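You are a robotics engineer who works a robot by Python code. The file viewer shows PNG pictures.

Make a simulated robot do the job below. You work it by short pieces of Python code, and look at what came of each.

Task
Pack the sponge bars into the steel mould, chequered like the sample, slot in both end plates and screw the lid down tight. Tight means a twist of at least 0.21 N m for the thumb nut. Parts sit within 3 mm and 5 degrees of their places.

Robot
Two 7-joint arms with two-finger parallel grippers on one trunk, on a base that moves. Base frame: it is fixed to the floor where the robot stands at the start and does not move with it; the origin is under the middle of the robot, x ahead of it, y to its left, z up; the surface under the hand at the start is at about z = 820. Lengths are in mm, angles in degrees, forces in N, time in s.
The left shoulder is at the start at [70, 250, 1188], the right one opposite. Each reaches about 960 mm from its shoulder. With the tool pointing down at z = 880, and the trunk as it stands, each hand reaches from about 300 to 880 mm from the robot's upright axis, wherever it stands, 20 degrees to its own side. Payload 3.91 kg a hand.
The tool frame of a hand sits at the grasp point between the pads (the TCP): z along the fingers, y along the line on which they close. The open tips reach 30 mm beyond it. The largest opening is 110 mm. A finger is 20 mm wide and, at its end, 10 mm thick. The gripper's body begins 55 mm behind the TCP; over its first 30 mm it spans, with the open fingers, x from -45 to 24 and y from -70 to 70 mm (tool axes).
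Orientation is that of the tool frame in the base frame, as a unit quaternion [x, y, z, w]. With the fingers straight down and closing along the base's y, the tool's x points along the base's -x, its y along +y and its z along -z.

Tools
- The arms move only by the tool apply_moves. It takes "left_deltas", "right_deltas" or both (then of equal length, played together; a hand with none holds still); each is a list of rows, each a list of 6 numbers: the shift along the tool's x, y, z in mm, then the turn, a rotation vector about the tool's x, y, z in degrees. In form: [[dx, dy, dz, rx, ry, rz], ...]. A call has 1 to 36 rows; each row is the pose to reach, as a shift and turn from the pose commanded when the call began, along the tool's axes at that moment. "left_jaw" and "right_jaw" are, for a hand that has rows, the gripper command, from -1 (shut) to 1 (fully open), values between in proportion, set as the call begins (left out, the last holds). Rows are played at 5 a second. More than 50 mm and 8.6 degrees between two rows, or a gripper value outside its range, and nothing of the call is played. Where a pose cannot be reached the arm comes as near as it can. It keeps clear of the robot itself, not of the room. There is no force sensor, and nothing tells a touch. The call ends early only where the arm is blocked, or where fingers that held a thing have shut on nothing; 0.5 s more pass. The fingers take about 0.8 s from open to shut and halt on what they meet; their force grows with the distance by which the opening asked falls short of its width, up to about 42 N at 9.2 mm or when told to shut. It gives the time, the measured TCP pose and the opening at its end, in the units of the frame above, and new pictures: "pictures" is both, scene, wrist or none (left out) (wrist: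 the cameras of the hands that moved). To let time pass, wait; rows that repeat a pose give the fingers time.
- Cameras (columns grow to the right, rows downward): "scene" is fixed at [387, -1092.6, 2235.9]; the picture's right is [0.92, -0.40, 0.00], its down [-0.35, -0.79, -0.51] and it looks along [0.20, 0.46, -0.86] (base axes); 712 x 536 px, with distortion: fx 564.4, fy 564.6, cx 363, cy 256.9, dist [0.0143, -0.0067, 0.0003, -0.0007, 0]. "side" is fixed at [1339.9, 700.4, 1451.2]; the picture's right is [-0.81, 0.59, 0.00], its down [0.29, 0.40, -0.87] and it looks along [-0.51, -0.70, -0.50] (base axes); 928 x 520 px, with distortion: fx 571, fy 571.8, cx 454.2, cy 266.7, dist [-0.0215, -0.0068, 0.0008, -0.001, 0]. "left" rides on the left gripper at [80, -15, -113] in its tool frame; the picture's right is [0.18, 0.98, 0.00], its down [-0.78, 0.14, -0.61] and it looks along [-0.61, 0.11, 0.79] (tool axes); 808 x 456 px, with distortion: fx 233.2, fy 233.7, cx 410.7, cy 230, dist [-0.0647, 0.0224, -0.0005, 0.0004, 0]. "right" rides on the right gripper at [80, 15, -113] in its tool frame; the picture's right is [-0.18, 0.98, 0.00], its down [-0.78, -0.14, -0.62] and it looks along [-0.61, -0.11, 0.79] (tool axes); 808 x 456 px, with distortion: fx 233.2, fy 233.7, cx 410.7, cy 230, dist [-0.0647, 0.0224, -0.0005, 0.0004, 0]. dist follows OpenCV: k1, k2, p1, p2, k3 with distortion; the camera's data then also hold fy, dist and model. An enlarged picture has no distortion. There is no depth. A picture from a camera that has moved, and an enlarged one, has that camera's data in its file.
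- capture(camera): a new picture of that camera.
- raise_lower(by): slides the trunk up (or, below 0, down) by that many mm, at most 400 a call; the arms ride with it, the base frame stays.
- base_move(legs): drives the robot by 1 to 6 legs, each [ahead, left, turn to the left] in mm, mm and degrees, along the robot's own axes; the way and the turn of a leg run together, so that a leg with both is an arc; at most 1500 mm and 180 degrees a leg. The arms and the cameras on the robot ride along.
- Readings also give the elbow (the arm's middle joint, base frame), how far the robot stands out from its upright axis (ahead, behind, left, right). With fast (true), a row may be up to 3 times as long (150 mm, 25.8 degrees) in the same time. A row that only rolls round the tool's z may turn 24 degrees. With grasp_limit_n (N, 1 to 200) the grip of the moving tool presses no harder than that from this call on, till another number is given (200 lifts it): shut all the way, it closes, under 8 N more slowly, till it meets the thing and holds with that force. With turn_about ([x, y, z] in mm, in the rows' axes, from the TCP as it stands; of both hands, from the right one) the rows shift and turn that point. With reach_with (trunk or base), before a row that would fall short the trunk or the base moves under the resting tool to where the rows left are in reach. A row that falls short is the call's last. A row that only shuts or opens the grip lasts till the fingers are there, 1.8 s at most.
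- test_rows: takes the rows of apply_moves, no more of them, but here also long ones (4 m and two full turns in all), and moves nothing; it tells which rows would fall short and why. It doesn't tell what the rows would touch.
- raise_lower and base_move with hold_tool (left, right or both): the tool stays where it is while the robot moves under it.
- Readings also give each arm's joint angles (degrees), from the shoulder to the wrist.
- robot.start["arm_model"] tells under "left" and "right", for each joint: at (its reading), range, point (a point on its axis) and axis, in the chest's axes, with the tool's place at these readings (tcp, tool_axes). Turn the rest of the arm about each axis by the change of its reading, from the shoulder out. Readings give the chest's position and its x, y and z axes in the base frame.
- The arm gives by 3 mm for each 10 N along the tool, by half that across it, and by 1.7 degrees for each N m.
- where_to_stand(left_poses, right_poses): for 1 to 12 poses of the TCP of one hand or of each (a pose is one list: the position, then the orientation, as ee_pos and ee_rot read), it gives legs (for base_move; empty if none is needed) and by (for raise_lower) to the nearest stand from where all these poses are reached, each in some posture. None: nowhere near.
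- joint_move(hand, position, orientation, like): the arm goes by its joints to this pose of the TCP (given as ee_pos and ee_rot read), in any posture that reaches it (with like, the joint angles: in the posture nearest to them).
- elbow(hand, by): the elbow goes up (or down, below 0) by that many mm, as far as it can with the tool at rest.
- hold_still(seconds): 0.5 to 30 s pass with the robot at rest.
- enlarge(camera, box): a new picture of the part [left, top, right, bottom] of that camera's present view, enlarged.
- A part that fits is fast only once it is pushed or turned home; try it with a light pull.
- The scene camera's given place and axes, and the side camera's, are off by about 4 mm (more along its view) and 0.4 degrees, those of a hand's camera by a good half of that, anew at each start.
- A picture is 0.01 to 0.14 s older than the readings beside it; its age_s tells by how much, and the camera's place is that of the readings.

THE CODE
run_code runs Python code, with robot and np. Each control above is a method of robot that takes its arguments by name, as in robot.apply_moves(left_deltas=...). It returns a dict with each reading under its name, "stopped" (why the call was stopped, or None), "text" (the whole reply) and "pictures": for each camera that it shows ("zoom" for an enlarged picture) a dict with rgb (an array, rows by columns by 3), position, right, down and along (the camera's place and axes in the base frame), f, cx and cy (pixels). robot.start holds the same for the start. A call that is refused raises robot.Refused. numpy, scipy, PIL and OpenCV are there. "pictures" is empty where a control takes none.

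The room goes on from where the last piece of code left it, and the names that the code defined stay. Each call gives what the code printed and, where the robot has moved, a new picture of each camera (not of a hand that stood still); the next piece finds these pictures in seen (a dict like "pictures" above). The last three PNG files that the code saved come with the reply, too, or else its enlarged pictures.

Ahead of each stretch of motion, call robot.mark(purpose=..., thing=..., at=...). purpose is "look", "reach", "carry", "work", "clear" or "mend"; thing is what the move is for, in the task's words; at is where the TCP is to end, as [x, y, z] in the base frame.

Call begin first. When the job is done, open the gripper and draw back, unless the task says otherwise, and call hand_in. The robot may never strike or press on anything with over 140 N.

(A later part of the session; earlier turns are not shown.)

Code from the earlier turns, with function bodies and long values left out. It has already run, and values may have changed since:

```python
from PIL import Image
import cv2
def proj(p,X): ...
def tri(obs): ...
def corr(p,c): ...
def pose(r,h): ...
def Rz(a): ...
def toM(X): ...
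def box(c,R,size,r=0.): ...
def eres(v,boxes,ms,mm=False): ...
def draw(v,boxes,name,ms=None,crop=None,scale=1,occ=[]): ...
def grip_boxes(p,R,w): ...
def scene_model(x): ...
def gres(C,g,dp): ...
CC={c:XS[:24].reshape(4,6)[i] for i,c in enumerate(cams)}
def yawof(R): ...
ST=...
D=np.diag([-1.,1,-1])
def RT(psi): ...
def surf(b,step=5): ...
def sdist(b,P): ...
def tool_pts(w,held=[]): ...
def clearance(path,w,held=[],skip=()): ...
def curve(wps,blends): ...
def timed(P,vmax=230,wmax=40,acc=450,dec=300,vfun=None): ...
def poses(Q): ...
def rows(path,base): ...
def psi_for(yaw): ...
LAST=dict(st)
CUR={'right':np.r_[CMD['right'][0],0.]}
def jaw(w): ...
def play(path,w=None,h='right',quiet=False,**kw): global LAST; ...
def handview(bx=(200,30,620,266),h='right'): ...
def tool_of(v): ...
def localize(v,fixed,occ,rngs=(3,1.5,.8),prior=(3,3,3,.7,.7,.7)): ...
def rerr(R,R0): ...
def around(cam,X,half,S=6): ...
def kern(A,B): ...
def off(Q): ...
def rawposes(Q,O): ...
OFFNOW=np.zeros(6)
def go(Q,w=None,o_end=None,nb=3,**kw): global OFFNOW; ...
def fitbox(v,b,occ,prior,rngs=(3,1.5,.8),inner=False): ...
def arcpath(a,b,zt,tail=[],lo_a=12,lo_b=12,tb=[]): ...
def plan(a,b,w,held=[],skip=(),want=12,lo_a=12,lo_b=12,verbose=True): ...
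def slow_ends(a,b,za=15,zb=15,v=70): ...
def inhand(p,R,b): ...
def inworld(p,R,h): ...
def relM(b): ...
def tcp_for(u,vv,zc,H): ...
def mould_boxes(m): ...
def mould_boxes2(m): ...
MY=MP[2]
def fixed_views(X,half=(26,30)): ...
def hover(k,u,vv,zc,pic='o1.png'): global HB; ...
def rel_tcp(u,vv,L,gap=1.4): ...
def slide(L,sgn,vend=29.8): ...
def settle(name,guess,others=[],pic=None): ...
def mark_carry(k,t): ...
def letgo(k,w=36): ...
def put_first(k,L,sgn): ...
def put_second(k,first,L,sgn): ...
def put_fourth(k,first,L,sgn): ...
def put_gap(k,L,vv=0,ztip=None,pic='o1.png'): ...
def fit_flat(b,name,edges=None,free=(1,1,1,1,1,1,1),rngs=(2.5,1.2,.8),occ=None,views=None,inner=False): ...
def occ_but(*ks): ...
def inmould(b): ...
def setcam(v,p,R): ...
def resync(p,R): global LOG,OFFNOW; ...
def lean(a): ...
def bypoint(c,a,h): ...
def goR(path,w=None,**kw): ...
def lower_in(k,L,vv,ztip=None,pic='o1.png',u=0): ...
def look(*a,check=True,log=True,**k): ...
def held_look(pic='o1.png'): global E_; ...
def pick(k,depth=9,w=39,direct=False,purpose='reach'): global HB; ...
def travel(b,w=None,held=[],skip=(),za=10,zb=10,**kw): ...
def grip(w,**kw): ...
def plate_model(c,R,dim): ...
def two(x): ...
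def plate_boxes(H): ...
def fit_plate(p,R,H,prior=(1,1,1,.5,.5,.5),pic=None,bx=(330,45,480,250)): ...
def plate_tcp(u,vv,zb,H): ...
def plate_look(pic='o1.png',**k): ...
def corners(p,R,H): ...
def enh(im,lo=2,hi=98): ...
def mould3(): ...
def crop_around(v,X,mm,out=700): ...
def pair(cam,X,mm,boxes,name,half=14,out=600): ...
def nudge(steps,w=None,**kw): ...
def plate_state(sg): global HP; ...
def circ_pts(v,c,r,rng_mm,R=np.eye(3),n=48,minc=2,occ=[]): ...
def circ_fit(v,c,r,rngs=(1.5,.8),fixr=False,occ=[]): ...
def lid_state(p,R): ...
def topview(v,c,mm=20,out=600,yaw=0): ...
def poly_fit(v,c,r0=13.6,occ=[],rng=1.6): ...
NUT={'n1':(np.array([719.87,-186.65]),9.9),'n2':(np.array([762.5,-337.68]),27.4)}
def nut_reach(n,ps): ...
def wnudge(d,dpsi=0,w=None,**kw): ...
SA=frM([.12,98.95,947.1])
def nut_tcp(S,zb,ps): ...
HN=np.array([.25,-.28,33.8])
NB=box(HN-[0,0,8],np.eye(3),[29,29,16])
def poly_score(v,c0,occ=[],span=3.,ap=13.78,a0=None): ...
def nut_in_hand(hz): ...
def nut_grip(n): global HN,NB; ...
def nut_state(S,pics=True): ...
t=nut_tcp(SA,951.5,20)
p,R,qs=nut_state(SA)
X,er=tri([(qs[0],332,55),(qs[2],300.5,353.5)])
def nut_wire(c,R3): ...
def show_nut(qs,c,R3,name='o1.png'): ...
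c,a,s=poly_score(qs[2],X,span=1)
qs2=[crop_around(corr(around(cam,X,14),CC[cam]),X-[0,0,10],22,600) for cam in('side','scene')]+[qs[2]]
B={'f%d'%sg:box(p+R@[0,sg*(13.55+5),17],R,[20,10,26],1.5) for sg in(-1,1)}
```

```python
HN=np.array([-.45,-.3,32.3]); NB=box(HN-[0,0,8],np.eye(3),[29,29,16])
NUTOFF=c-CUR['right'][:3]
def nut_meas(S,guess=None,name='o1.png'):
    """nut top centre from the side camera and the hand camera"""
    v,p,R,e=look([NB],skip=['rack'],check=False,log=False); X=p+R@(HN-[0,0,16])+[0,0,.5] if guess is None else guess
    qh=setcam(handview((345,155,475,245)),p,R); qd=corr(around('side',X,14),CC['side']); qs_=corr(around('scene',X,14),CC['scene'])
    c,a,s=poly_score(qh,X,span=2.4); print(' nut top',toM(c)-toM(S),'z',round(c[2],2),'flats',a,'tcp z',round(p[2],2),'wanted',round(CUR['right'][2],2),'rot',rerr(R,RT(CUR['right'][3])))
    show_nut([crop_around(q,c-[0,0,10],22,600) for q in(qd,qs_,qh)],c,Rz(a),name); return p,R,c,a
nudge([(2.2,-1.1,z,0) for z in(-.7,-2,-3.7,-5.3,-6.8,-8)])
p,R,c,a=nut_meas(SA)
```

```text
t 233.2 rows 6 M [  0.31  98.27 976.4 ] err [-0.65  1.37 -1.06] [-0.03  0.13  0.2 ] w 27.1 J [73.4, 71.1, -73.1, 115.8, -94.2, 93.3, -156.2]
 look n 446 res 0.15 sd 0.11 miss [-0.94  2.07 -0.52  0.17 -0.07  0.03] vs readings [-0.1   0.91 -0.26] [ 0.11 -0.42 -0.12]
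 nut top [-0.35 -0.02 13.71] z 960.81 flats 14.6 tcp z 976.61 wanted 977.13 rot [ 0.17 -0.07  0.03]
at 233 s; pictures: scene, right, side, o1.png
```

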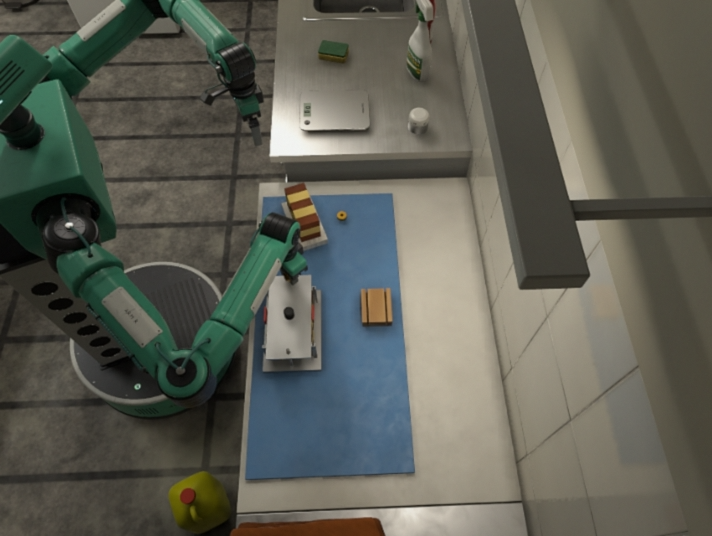

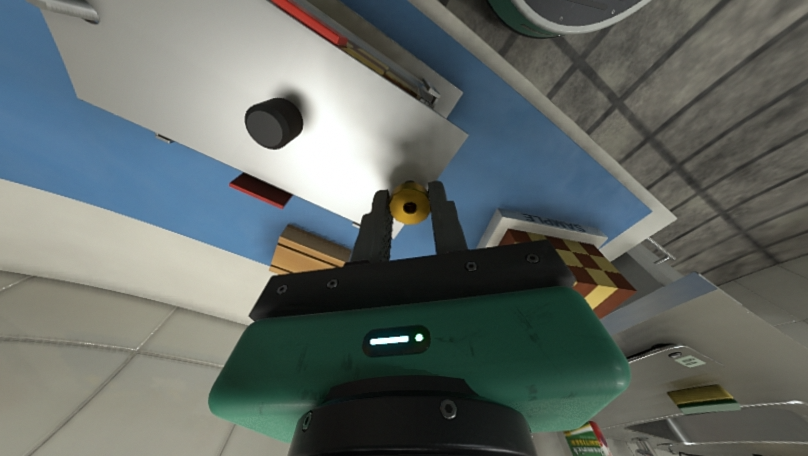

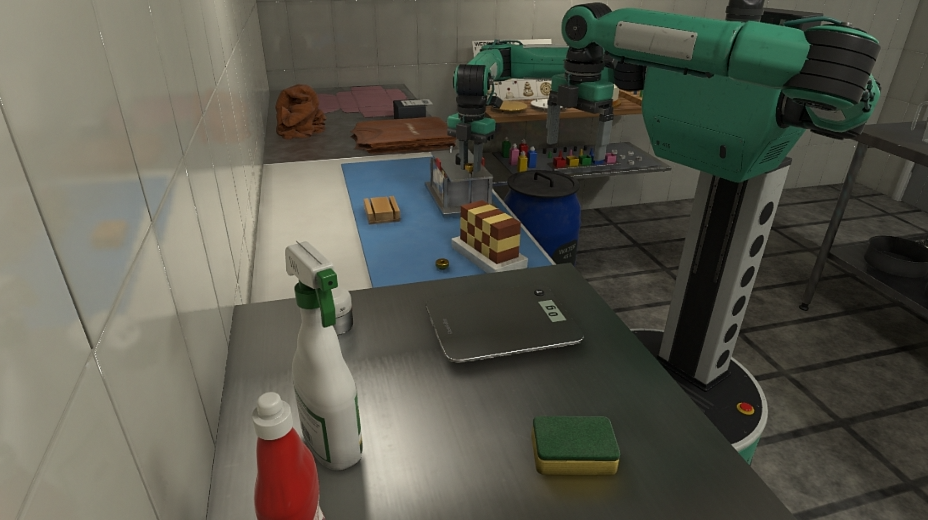

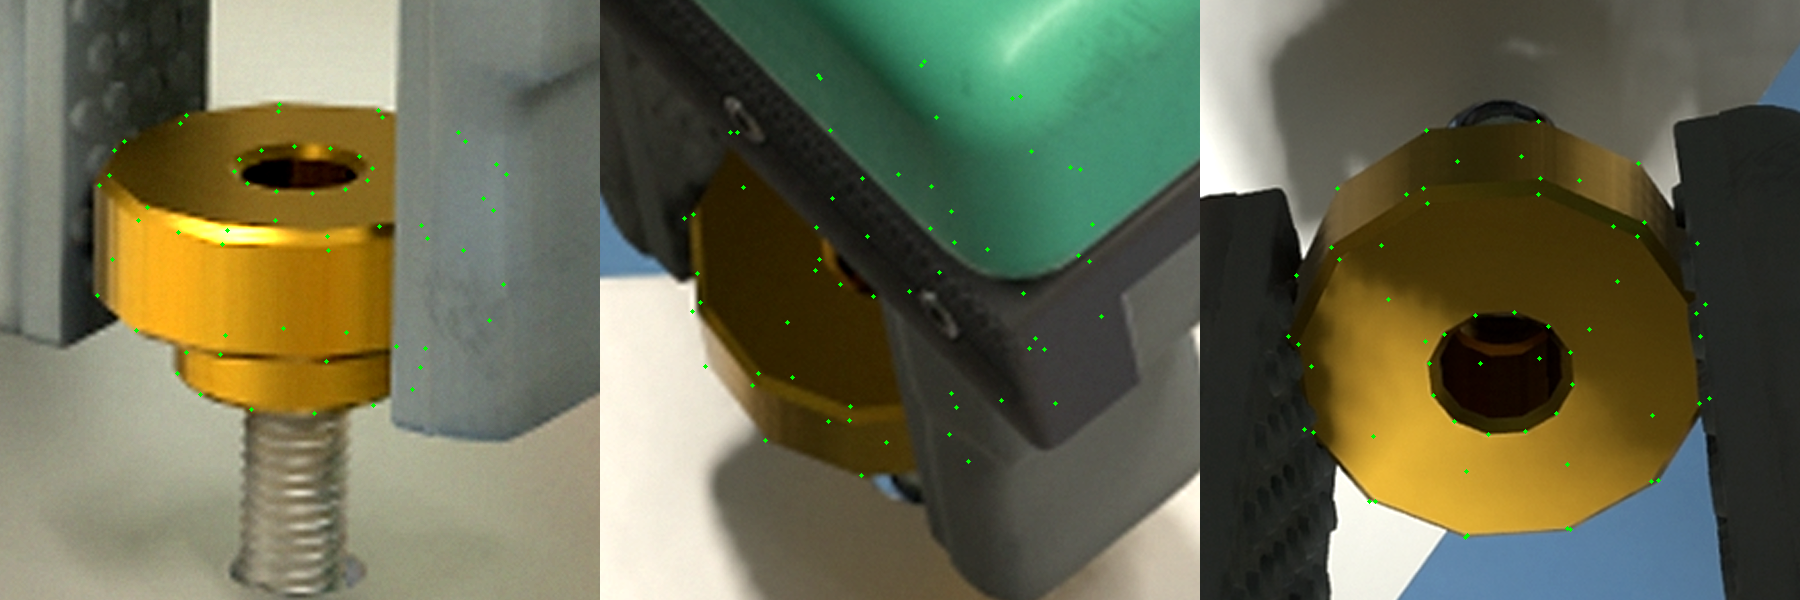

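```python
nudge([(.25,0,z,0) for z in(-1,-2,-3)])
p,R,c,a=nut_meas(SA)
```

```text
t 234.0 rows 3 M [ -0.02  99.11 975.4 ] err [-0.88  2.36  0.94] [-0.03  0.13  0.2 ] w 27.1 J [73.2, 71.1, -73.2, 115.9, -94.4, 93.0, -156.2]
 look n 441 res 0.14 sd 0.11 miss [-1.69  2.04  0.61  0.23 -0.16  0.05] vs readings [-0.69 -0.29  0.35] [ 0.18 -0.51 -0.1 ]
 nut top [-0.75 -0.28 11.84] z 958.94 flats 14.5 tcp z 974.74 wanted 974.13 rot [ 0.23 -0.16  0.05]
at 234 s; pictures: scene, side, o1.png
```

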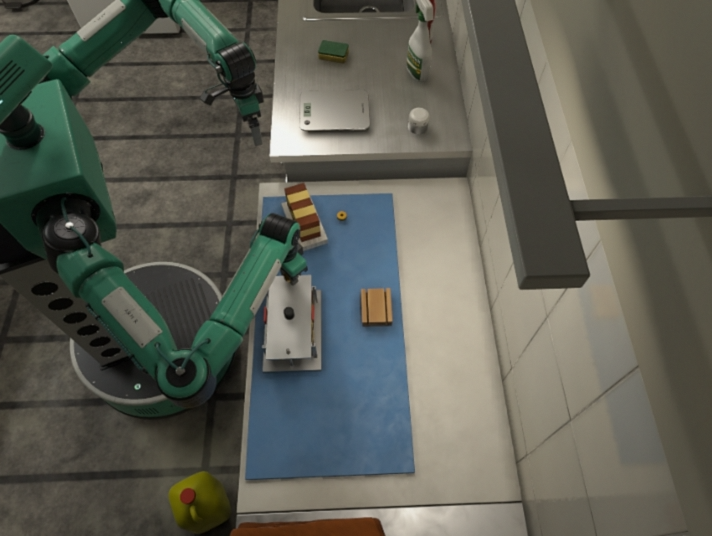

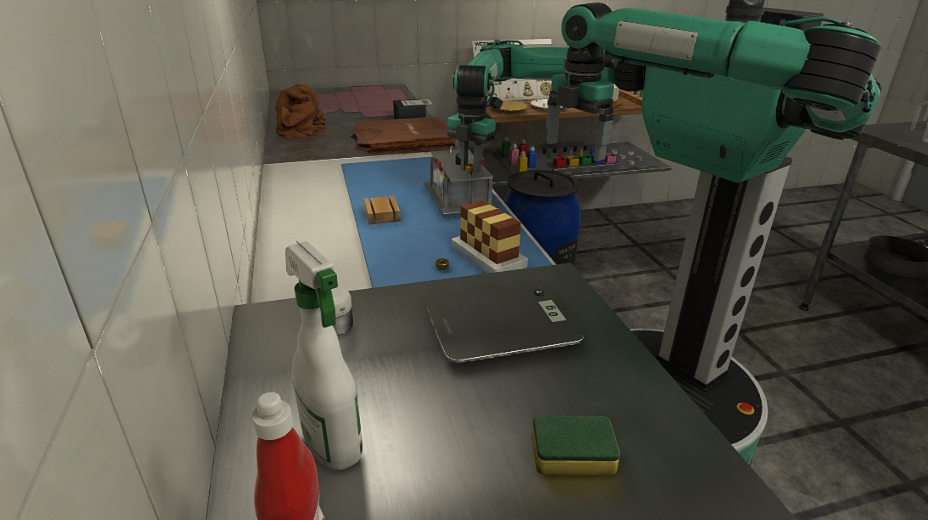

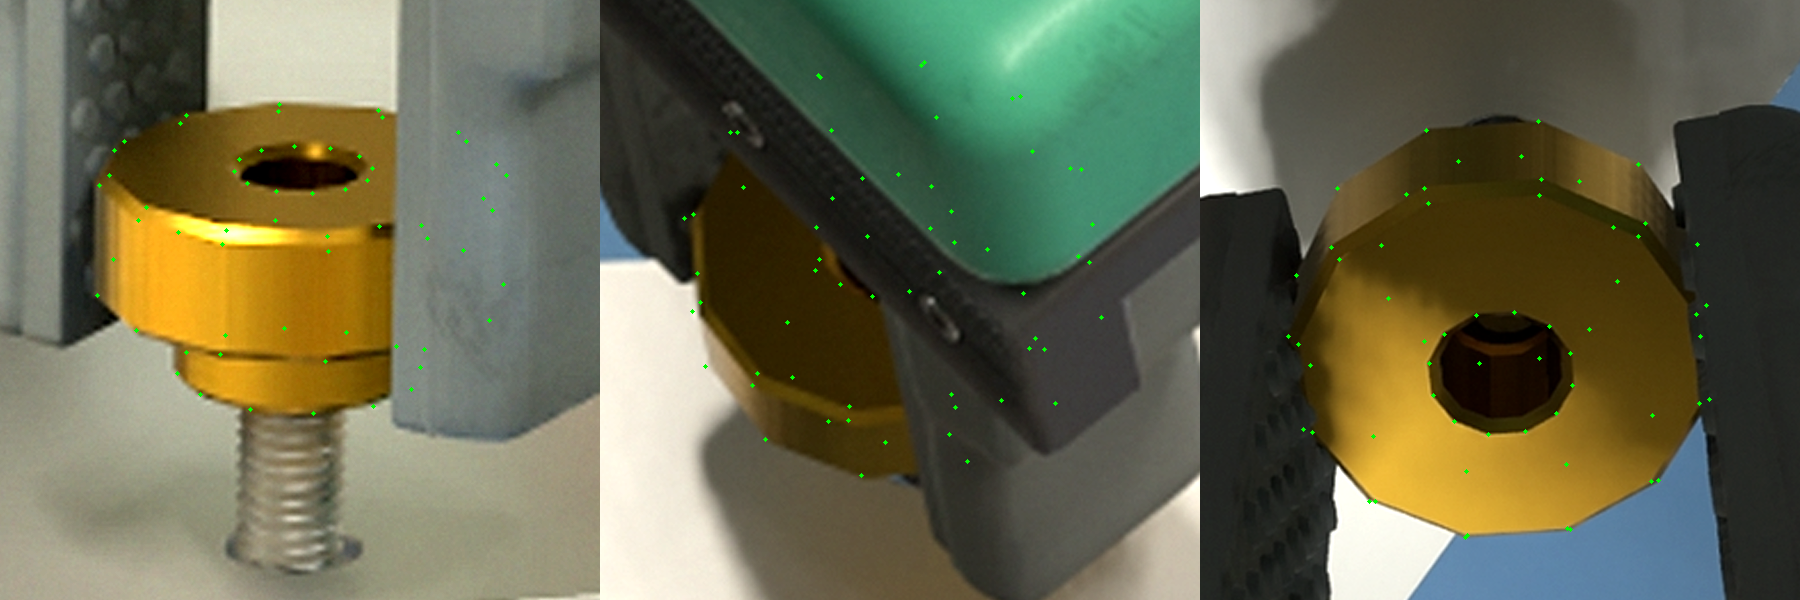

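```python
nudge([(.45,.15,z,0) for z in(-1,-2.2,-3.2)])
p,R,c,a=nut_meas(SA)
```

```text
t 234.8 rows 3 M [  1.18  97.97 972.5 ] err [-0.66  0.89  1.24] [0.09 0.15 0.2 ] w 27.1 J [72.9, 71.1, -73.3, 115.8, -94.6, 92.7, -156.3]
 look n 441 res 0.17 sd 0.10 miss [-1.72  1.41  0.59  0.27 -0.13  0.03] vs readings [-0.99 -0.08 -0.25] [ 0.1  -0.51 -0.11]
 nut top [-0.1  -0.71  8.61] z 955.71 flats 14.6 tcp z 971.51 wanted 970.93 rot [ 0.27 -0.13  0.04]
at 235 s; pictures: scene, side, o1.png
```

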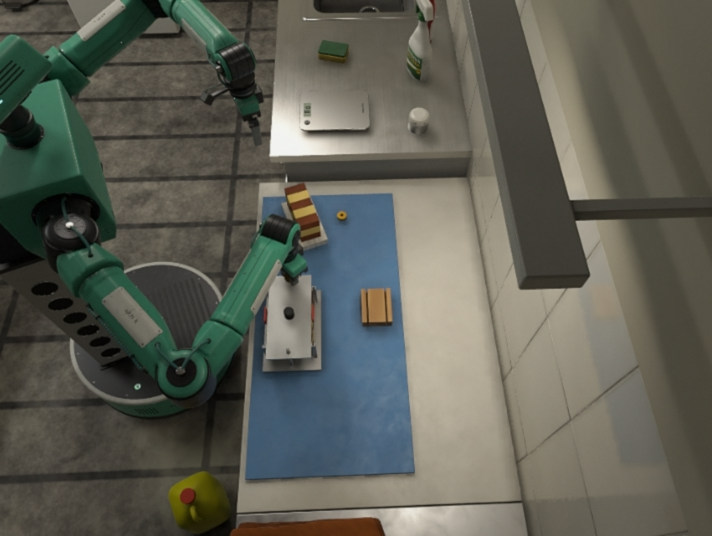

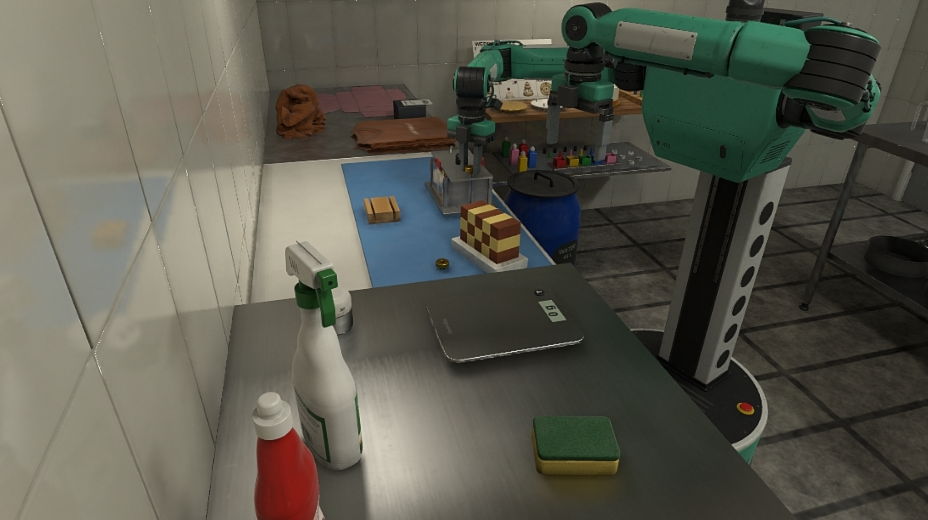

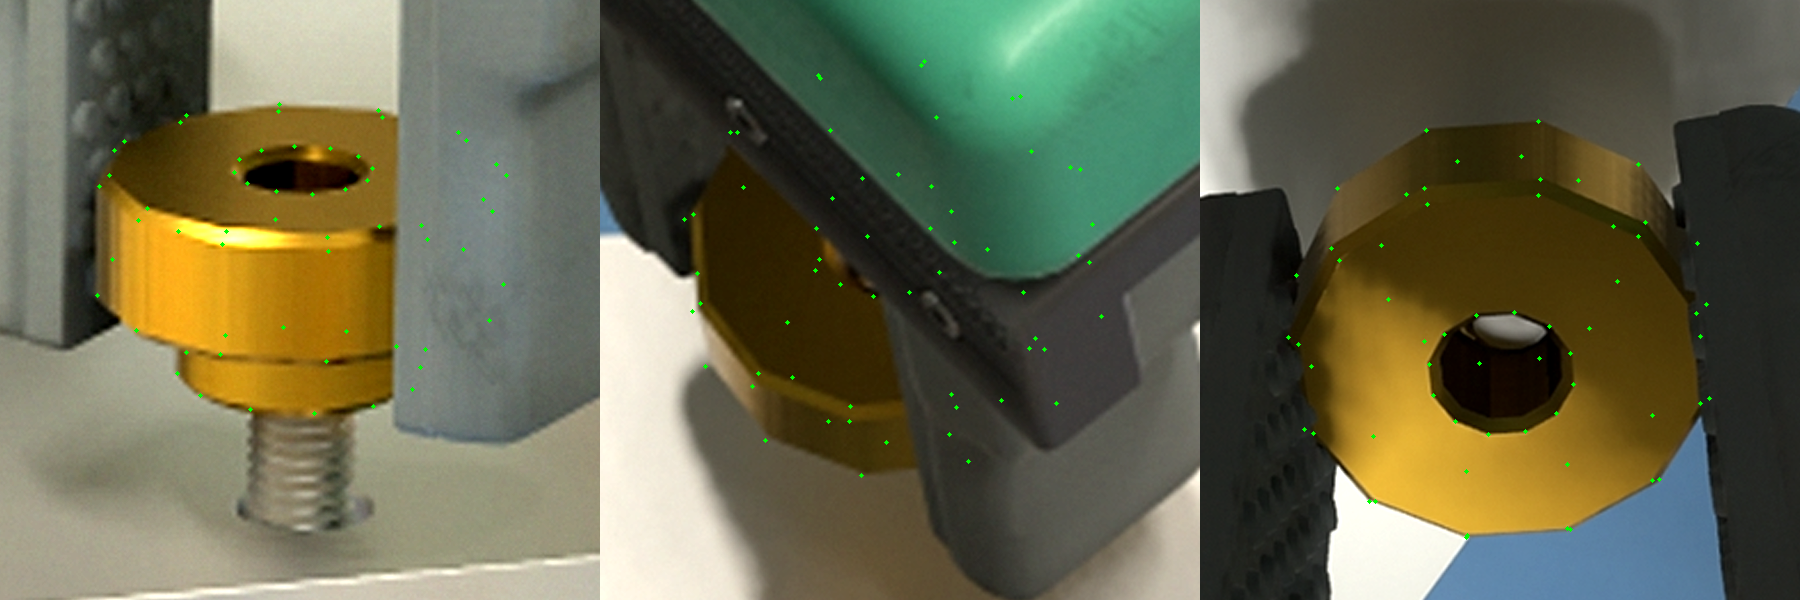

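```python
nudge([(.1,.45,z,0) for z in(-1.5,-3.5,-5.3,-6.5)])
p,R,c,a=nut_meas(SA)
```

```text
t 235.7 rows 4 M [  1.15  99.14 968.1 ] err [-0.51  1.6   3.34] [-0.03  0.13  0.2 ] w 27.1 J [72.4, 71.0, -73.5, 115.7, -95.1, 92.3, -156.3]
 look n 426 res 0.17 sd 0.09 miss [-2.09  1.71  2.55  0.26 -0.13  0.08] vs readings [-1.38  0.54 -0.78] [ 0.21 -0.49 -0.07]
 nut top [-0.6  -0.14  4.08] z 951.18 flats 14.5 tcp z 966.98 wanted 964.43 rot [ 0.26 -0.13  0.08]
at 236 s; pictures: scene, right, side, o1.png
```

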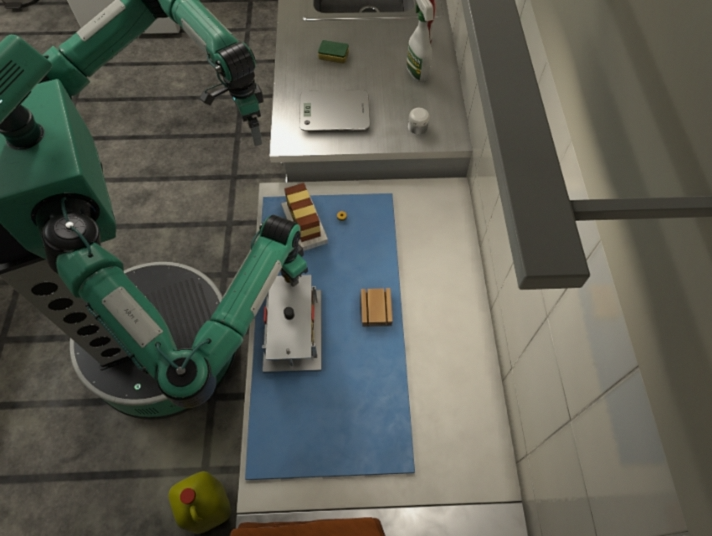

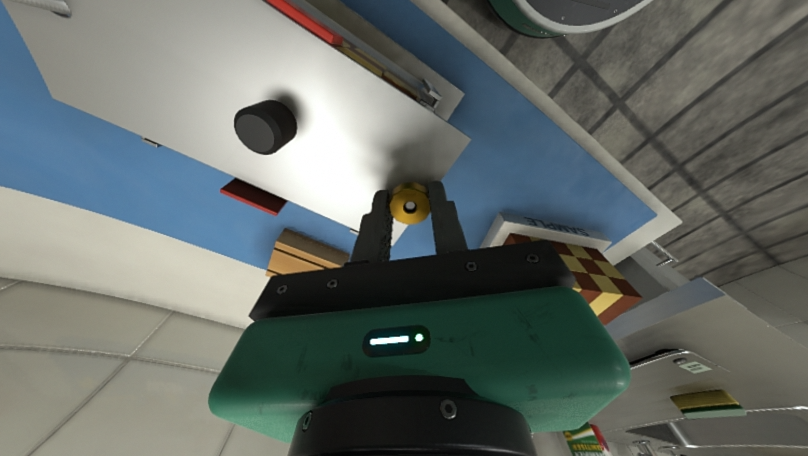

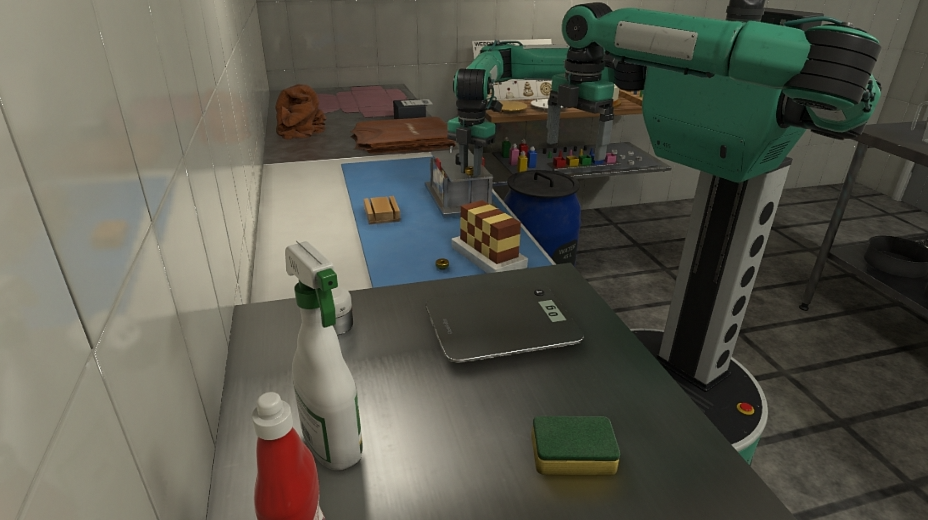

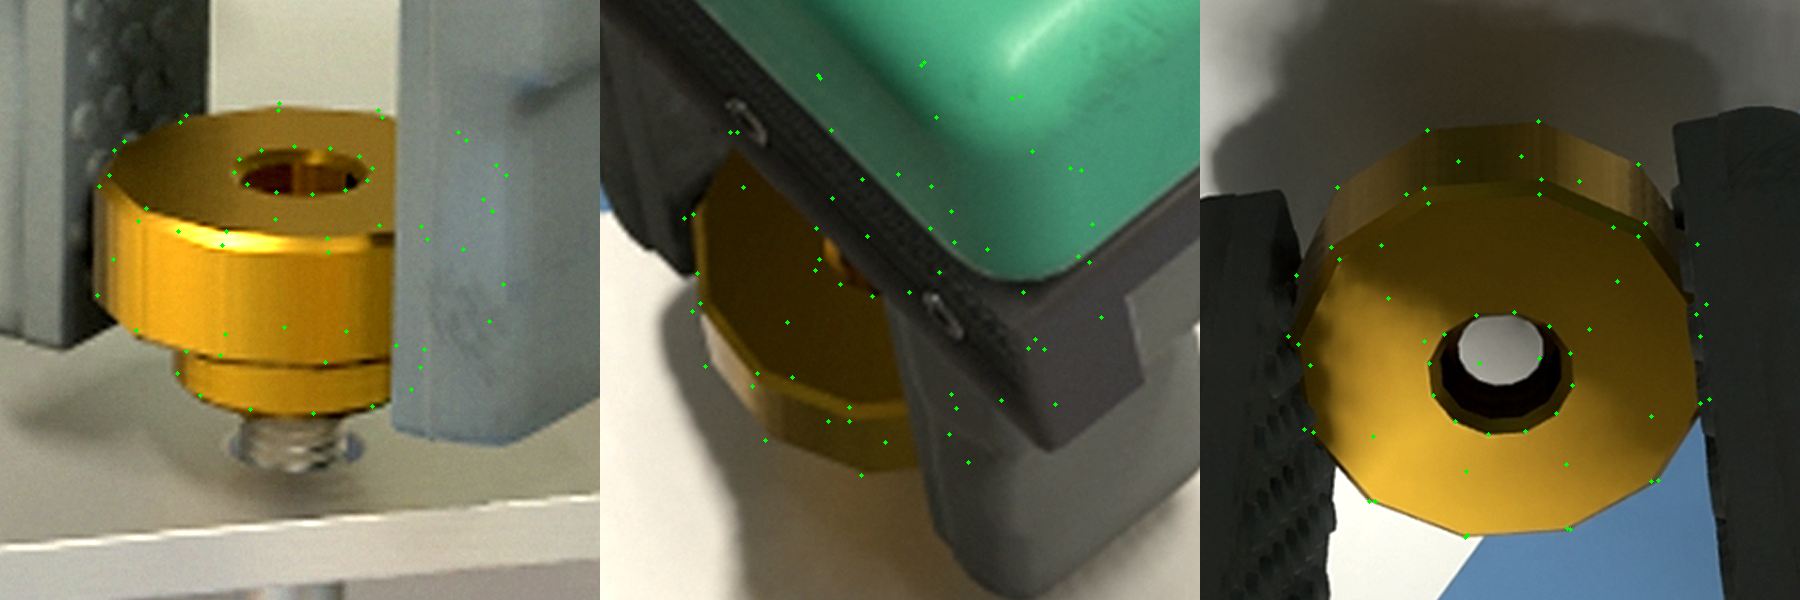

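```python
def ramp(total,step=23):
    n=int(np.ceil(abs(total)/step+1.2)); w=np.ones(n)
    if n>3: w[0]=w[-1]=.4
    return np.cumsum(w)/w.sum()*total
def turn(deg,dz=0,w=None,dxy=(0,0),step=23,**kw):
    """clockwise from above for deg>0"""
    a=CUR['right'].copy(); A=ramp(deg,step); d=np.r_[(Rz(MY)@np.r_[dxy,0])[:2],dz]
    return go([a+np.r_[d*x/deg,-x] for x in A],w,o_end=OFFNOW,nb=1,**kw)
robot.mark(purpose='work',thing='thumb nut',at=CUR['right'][:3].round(1).tolist())
try: turn(318,-.5,0,dxy=(.6,.3),grasp_limit_n=20)
except robot.Refused as ex: print(ex); turn(318,0,0,grasp_limit_n=20)
p,R,c,a=nut_meas(SA)
```

```text
t 239.3 rows 16 M [  0.49  99.2  966.2 ] err [-1.78  1.84  1.94] [-0.    0.08  0.16] w 27.3 J [67.1, 70.3, -67.6, 115.4, -96.3, 93.9, 161.3]
 look n 207 res 0.15 sd 0.14 miss [-2.4   1.89  0.79  0.18  0.01  1.19] vs readings [ 0.49 -0.7  -1.18] [ 0.11 -0.3   1.08]
 nut top [-0.34  0.46  1.82] z 948.92 flats 26.4 tcp z 964.72 wanted 963.93 rot [0.18 0.01 1.19]
at 239 s; pictures: scene, right, side, o1.png
```

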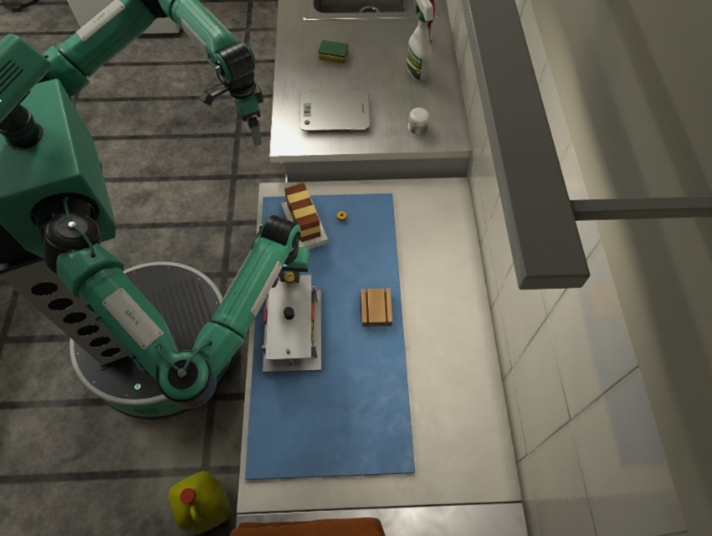

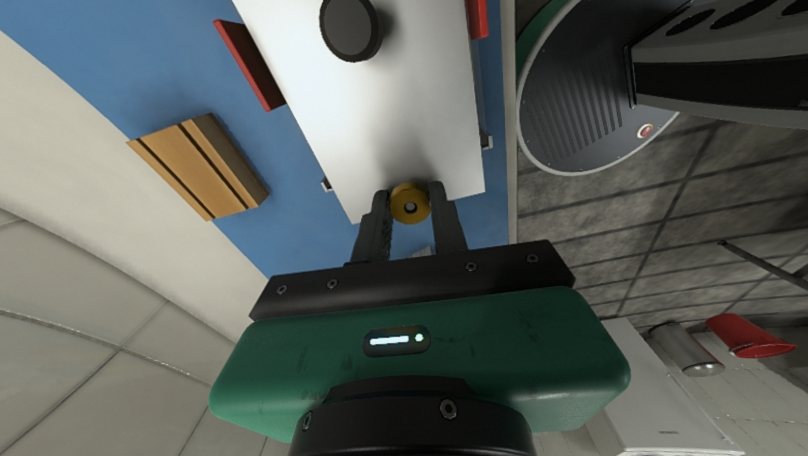

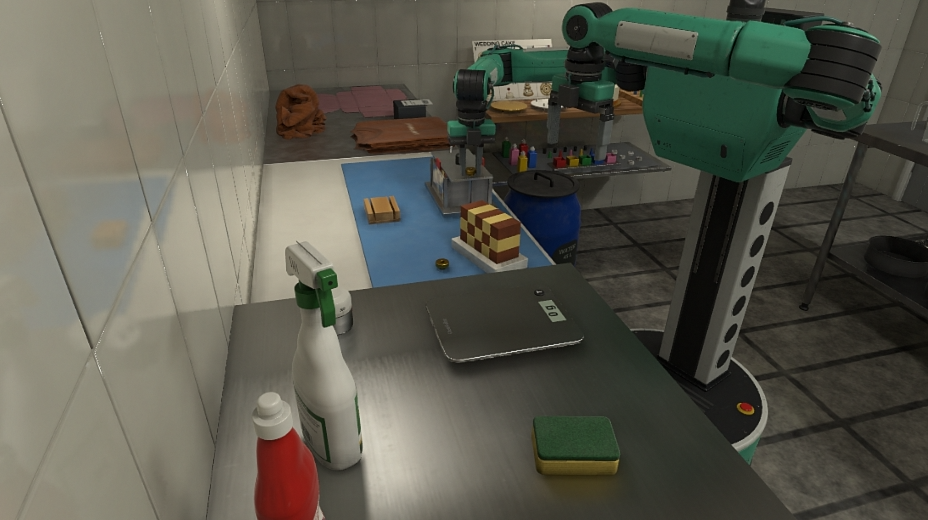

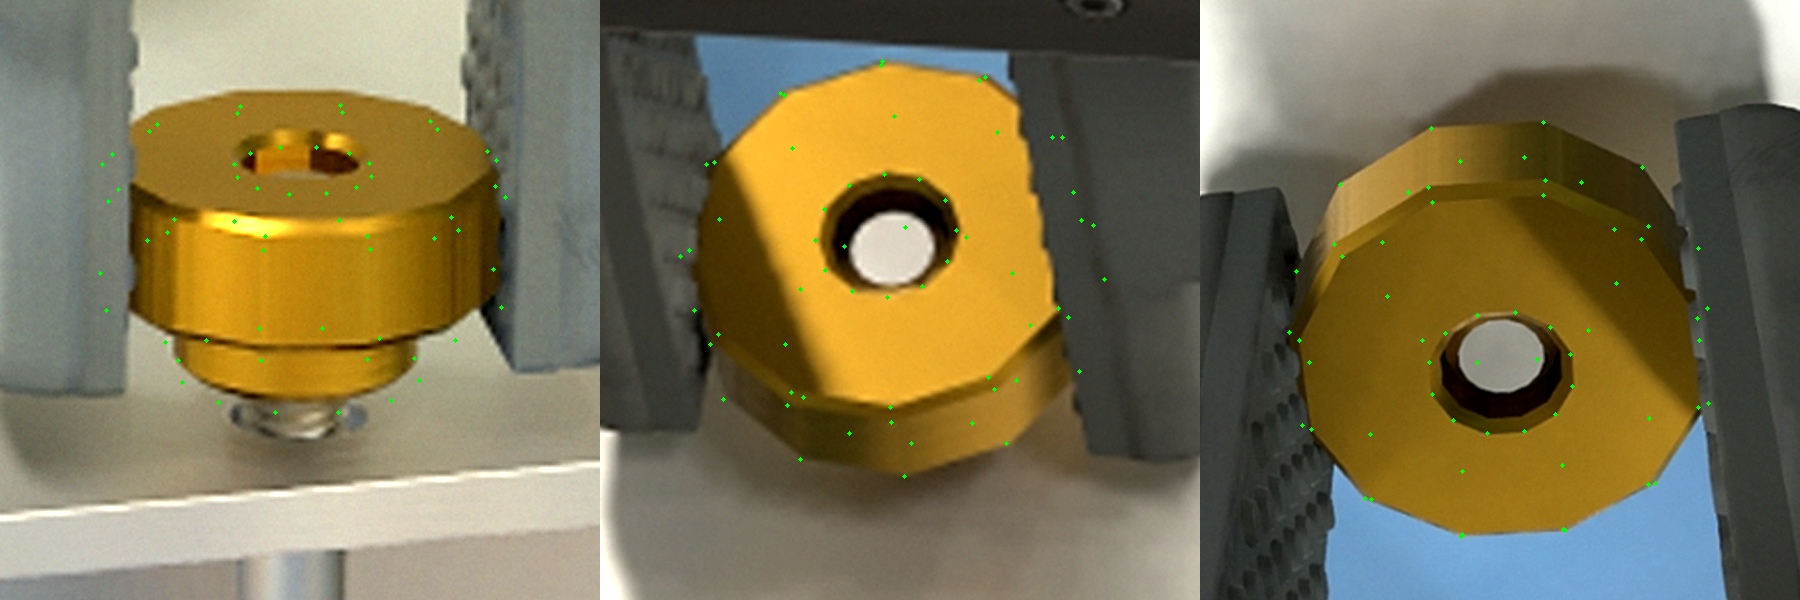

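```python
def nut_z(S,z0,pic=None):
    """height of the nut's top on its stud, from the side camera"""
    X=np.r_[S[:2],z0]; q=crop_around(corr(around('side',X,14),CC['side']),X-[0,0,8],22,600); T=cv2.GaussianBlur(q['rgb'].astype(np.float32),(0,0),1.5); gy=np.linalg.norm(cv2.Sobel(T,cv2.CV_32F,0,1),axis=2)
    d=q['position']-X; az=np.arctan2(d[1],d[0]); a=az+np.radians(np.linspace(-35,35,15)); U=np.c_[np.cos(a),np.sin(a),0*a]; a=az+np.radians(np.linspace(-20,20,15)); U2=np.c_[np.cos(a),np.sin(a),0*a]
    P=np.vstack([U*5,-U*5,-U*4.25-[0,0,.8],-U2*13.95,U2*13.95,U2*14.65-[0,0,.8]])
    zs=np.arange(-2.5,2.51,.05); sc=[np.sqrt(cv2.remap(gy,*[c[None].astype(np.float32) for c in proj(q,P+X+[0,0,z]).T],cv2.INTER_LINEAR)).mean() for z in zs]; z=z0+zs[int(np.argmax(sc))]
    if pic: show_nut([q],np.r_[S[:2],z],np.eye(3),pic)
    return round(float(z),2)
ZN=nut_z(SA,950); print('nut top',ZN,nut_in_hand(16.3))
def regrip(S,force,back=None):
    hz=pose(LAST,'right')[0][2]-ZN; c,a,s=nut_in_hand(hz); j7=LAST['right_joint angles'][6]
    B=j7+166 if back is None else back; B-=(B-a)%30
    grip(41); assert LAST['right_grip_width']>38
    turn(-B,dz=ZN+17.5-pose(LAST,'right')[0][2])
    hz=pose(LAST,'right')[0][2]-ZN; c,a,s=nut_in_hand((hz+17.5)/2); d=RT(CUR['right'][3])@(c-[0,-.28,17.5]); print(' open: nut in hand',c,a,'back',round(B,1)); assert np.abs(d).max()<3
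    wnudge(d*.8,0,0,grasp_limit_n=force); assert 26<LAST['right_grip_width']<31
    c,a,s=nut_in_hand(17.5); print(' shut: nut in hand',c,a); return a
def stroke(S,deg=None,pic='o1.png',**kw):
    global ZN
    deg=min(330,165-LAST['right_joint angles'][6]) if deg is None else deg
    turn(deg,-1.25*deg/360,**kw); z=nut_z(S,ZN-1.25*deg/360,pic); c,a,s=nut_in_hand(17.5); print(' turned',round(deg,1),'nut top',z,'sank',round(ZN-z,2),'in hand',c,a); ZN=z; return a
regrip(SA,14); stroke(SA)
```

```text
nut top 950.0 (array([-0.59, -0.19, 16.3 ]), np.float64(-6.700000000000003), np.float64(13.6))
t 240.1 rows 1 M [  3.08  98.61 964.1 ] err [ 0.42  0.34 -0.16] [-0.    0.08  0.16] w 41.0 J [67.1, 70.2, -67.6, 115.3, -96.4, 93.8, 161.2]
t 243.6 rows 16 M [  2.47  98.8  966.5 ] err [-0.08  0.74 -1.16] [ 0.01 -0.09  0.18] w 41.0 J [72.0, 70.9, -73.0, 115.7, -95.4, 92.4, -161.5]
 open: nut in hand [ 0.32  0.13 17.  ] 0.3000000000000007 back 323.3
t 245.0 rows 1 M [  1.9   99.43 968.8 ] err [-0.01  1.36  0.74] [ 0.14 -0.18  0.16] w 28.4 J [71.9, 71.0, -72.9, 115.8, -95.3, 92.2, -161.5]
 shut: nut in hand [ 0.29 -0.14 17.5 ] 0.6999999999999993
t 248.6 rows 16 M [  2.19  99.23 966.2 ] err [ 0.19  1.06 -0.73] [ 0.06 -0.02  0.07] w 27.5 J [68.6, 70.5, -69.1, 115.7, -95.9, 93.6, 164.8]
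 turned 326.5 nut top 948.92 sank 1.08 in hand [-0.34 -0.18 17.5 ] 7.800000000000001
at 249 s; pictures: scene, right, side, o1.png
```

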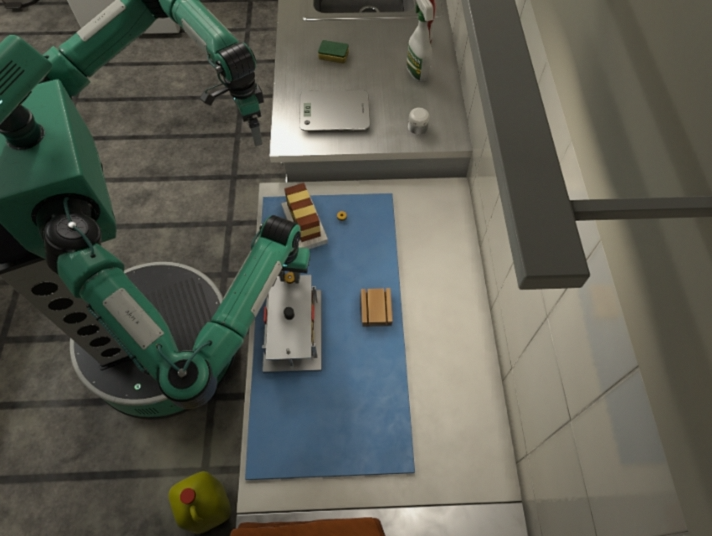

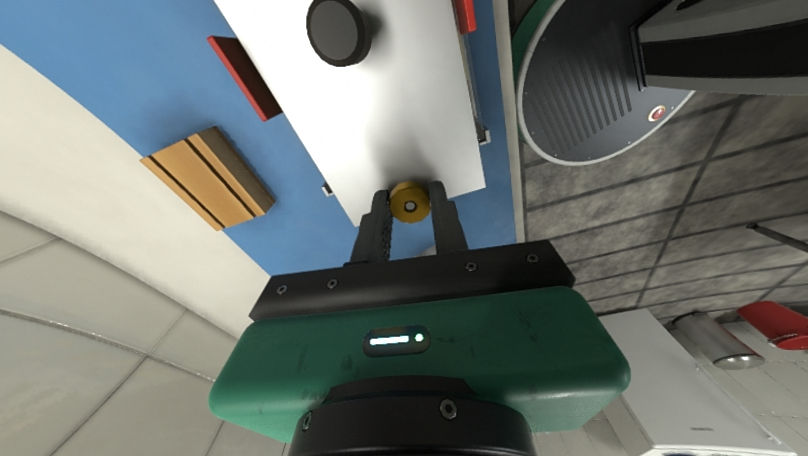

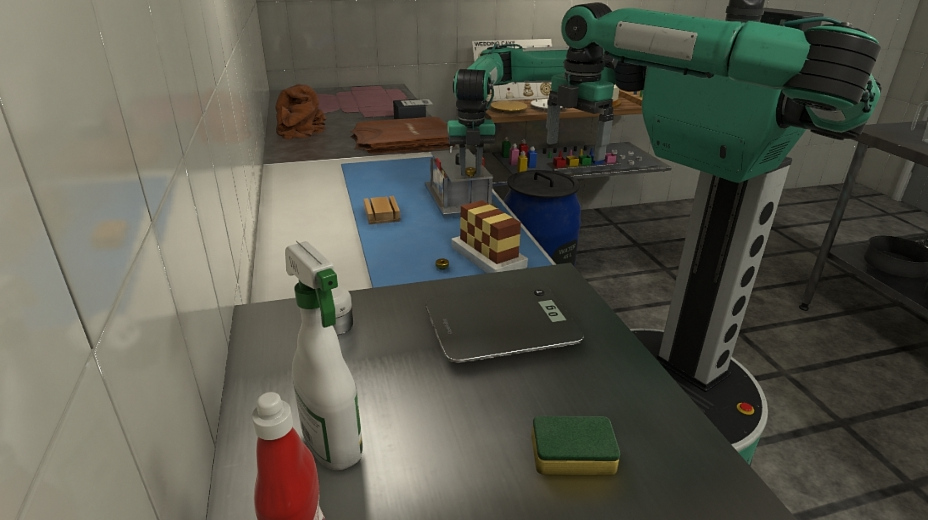

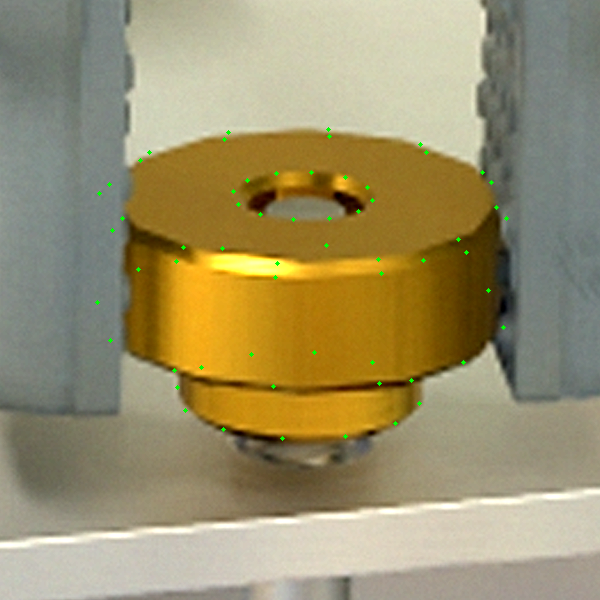

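```python
robot.mark(purpose='work',thing='thumb nut',at=[round(float(x),1) for x in CUR['right'][:3]-[0,0,2.8]])
regrip(SA,14); stroke(SA)
```

```text
t 249.1 rows 1 M [  1.04  97.81 966.6 ] err [-1.41  0.16 -0.33] [ 0.26  0.09 -0.08] w 41.5 J [68.6, 70.6, -69.1, 115.6, -95.8, 93.6, 164.8]
t 252.5 rows 15 M [  1.22  97.88 966.8 ] err [-1.21  0.16  0.05] [ 0.03 -0.22  0.08] w 41.5 J [72.5, 71.0, -73.9, 115.7, -95.3, 91.9, -142.7]
 open: nut in hand [-0.06  0.55 17.69] 1.1999999999999993 back 307.6
t 253.8 rows 1 M [  1.45  99.47 965.3 ] err [-0.38  0.89 -1.29] [ 0.15 -0.33  0.3 ] w 28.6 J [72.4, 71.0, -73.8, 115.8, -95.4, 91.8, -142.7]
 shut: nut in hand [ 0.14 -0.17 17.5 ] 0.0
t 257.1 rows 15 M [  1.   97.9 965.3] err [-1.38 -0.41 -0.23] [-0.25  0.07  0.02] w 27.1 J [68.1, 70.4, -68.7, 115.7, -96.2, 93.8, 165.1]
 turned 307.7 nut top 947.8 sank 1.12 in hand [-1.17 -0.18 17.5 ] -6.899999999999999
at 258 s; pictures: scene, side, o1.png
```

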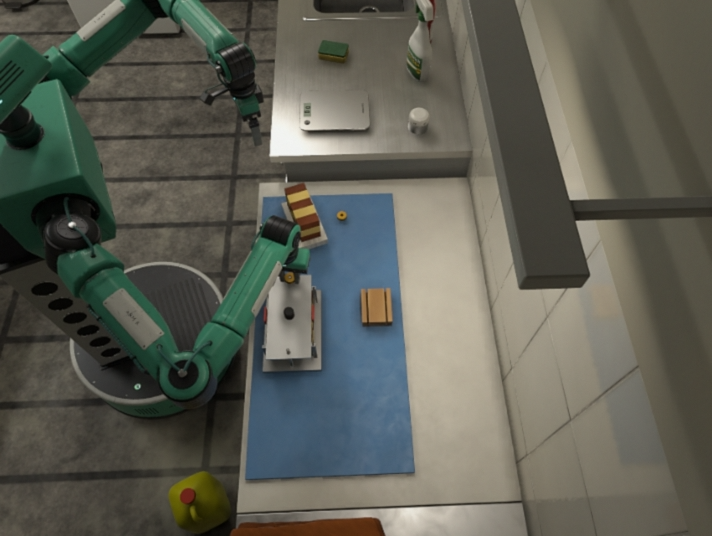

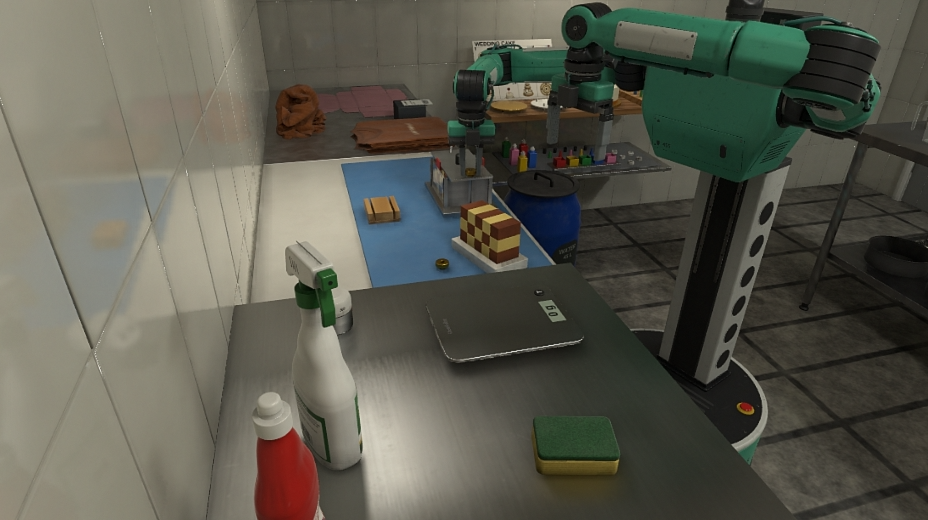

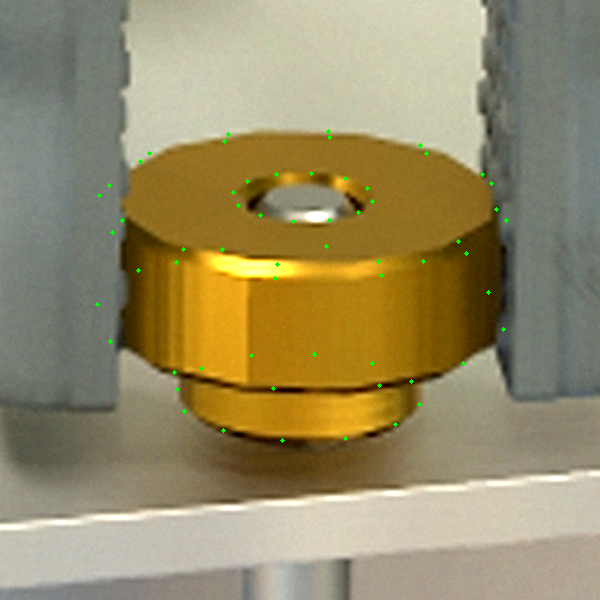

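```python
regrip(SA,14); stroke(SA)
print(ST.keys()); print(NUT)
```

```text
t 262.1 rows 1 M [  1.37  98.58 965.4 ] err [-0.78  0.09 -0.13] [-0.01  0.34  0.17] w 41.7 J [68.1, 70.3, -68.7, 115.5, -96.1, 93.8, 165.0]
t 265.8 rows 16 M [  0.93  98.62 965.6 ] err [-1.18  0.29  0.17] [-0.03  0.13  0.03] w 41.7 J [73.2, 70.8, -74.6, 115.6, -95.1, 92.1, -157.8]
 open: nut in hand [-0.41  0.18 17.65] 0.0 back 323.0
t 267.0 rows 1 M [  1.46 100.01 964.7 ] err [-0.35  0.93 -0.61] [ 0.01 -0.1   0.03] w 28.6 J [73.1, 70.8, -74.5, 115.6, -95.2, 91.9, -157.8]
 shut: nut in hand [ 0.97 -0.27 17.5 ] 0.1999999999999993
t 271.4 rows 16 M [  0.71  98.64 963.6 ] err [-1.55 -0.07 -0.58] [-0.36  0.27  0.08] w 27.3 J [68.3, 70.2, -69.1, 115.6, -96.3, 93.9, 165.2]
 turned 322.8 nut top 946.68 sank 1.12 in hand [-0.25 -0.26 17.5 ] 7.600000000000001
dict_keys(['sample', 'plinth', 'rack', 'studA', 'studB', 'n1', 'pl1', 'tab1', 'pl2', 'tab2', 'lid', 'knob'])
{'n1': (array([ 719.87, -186.65]), 9.9), 'n2': (array([ 745.4 , -340.65]), 12.0)}
at 272 s; pictures: scene, side, o1.png
```

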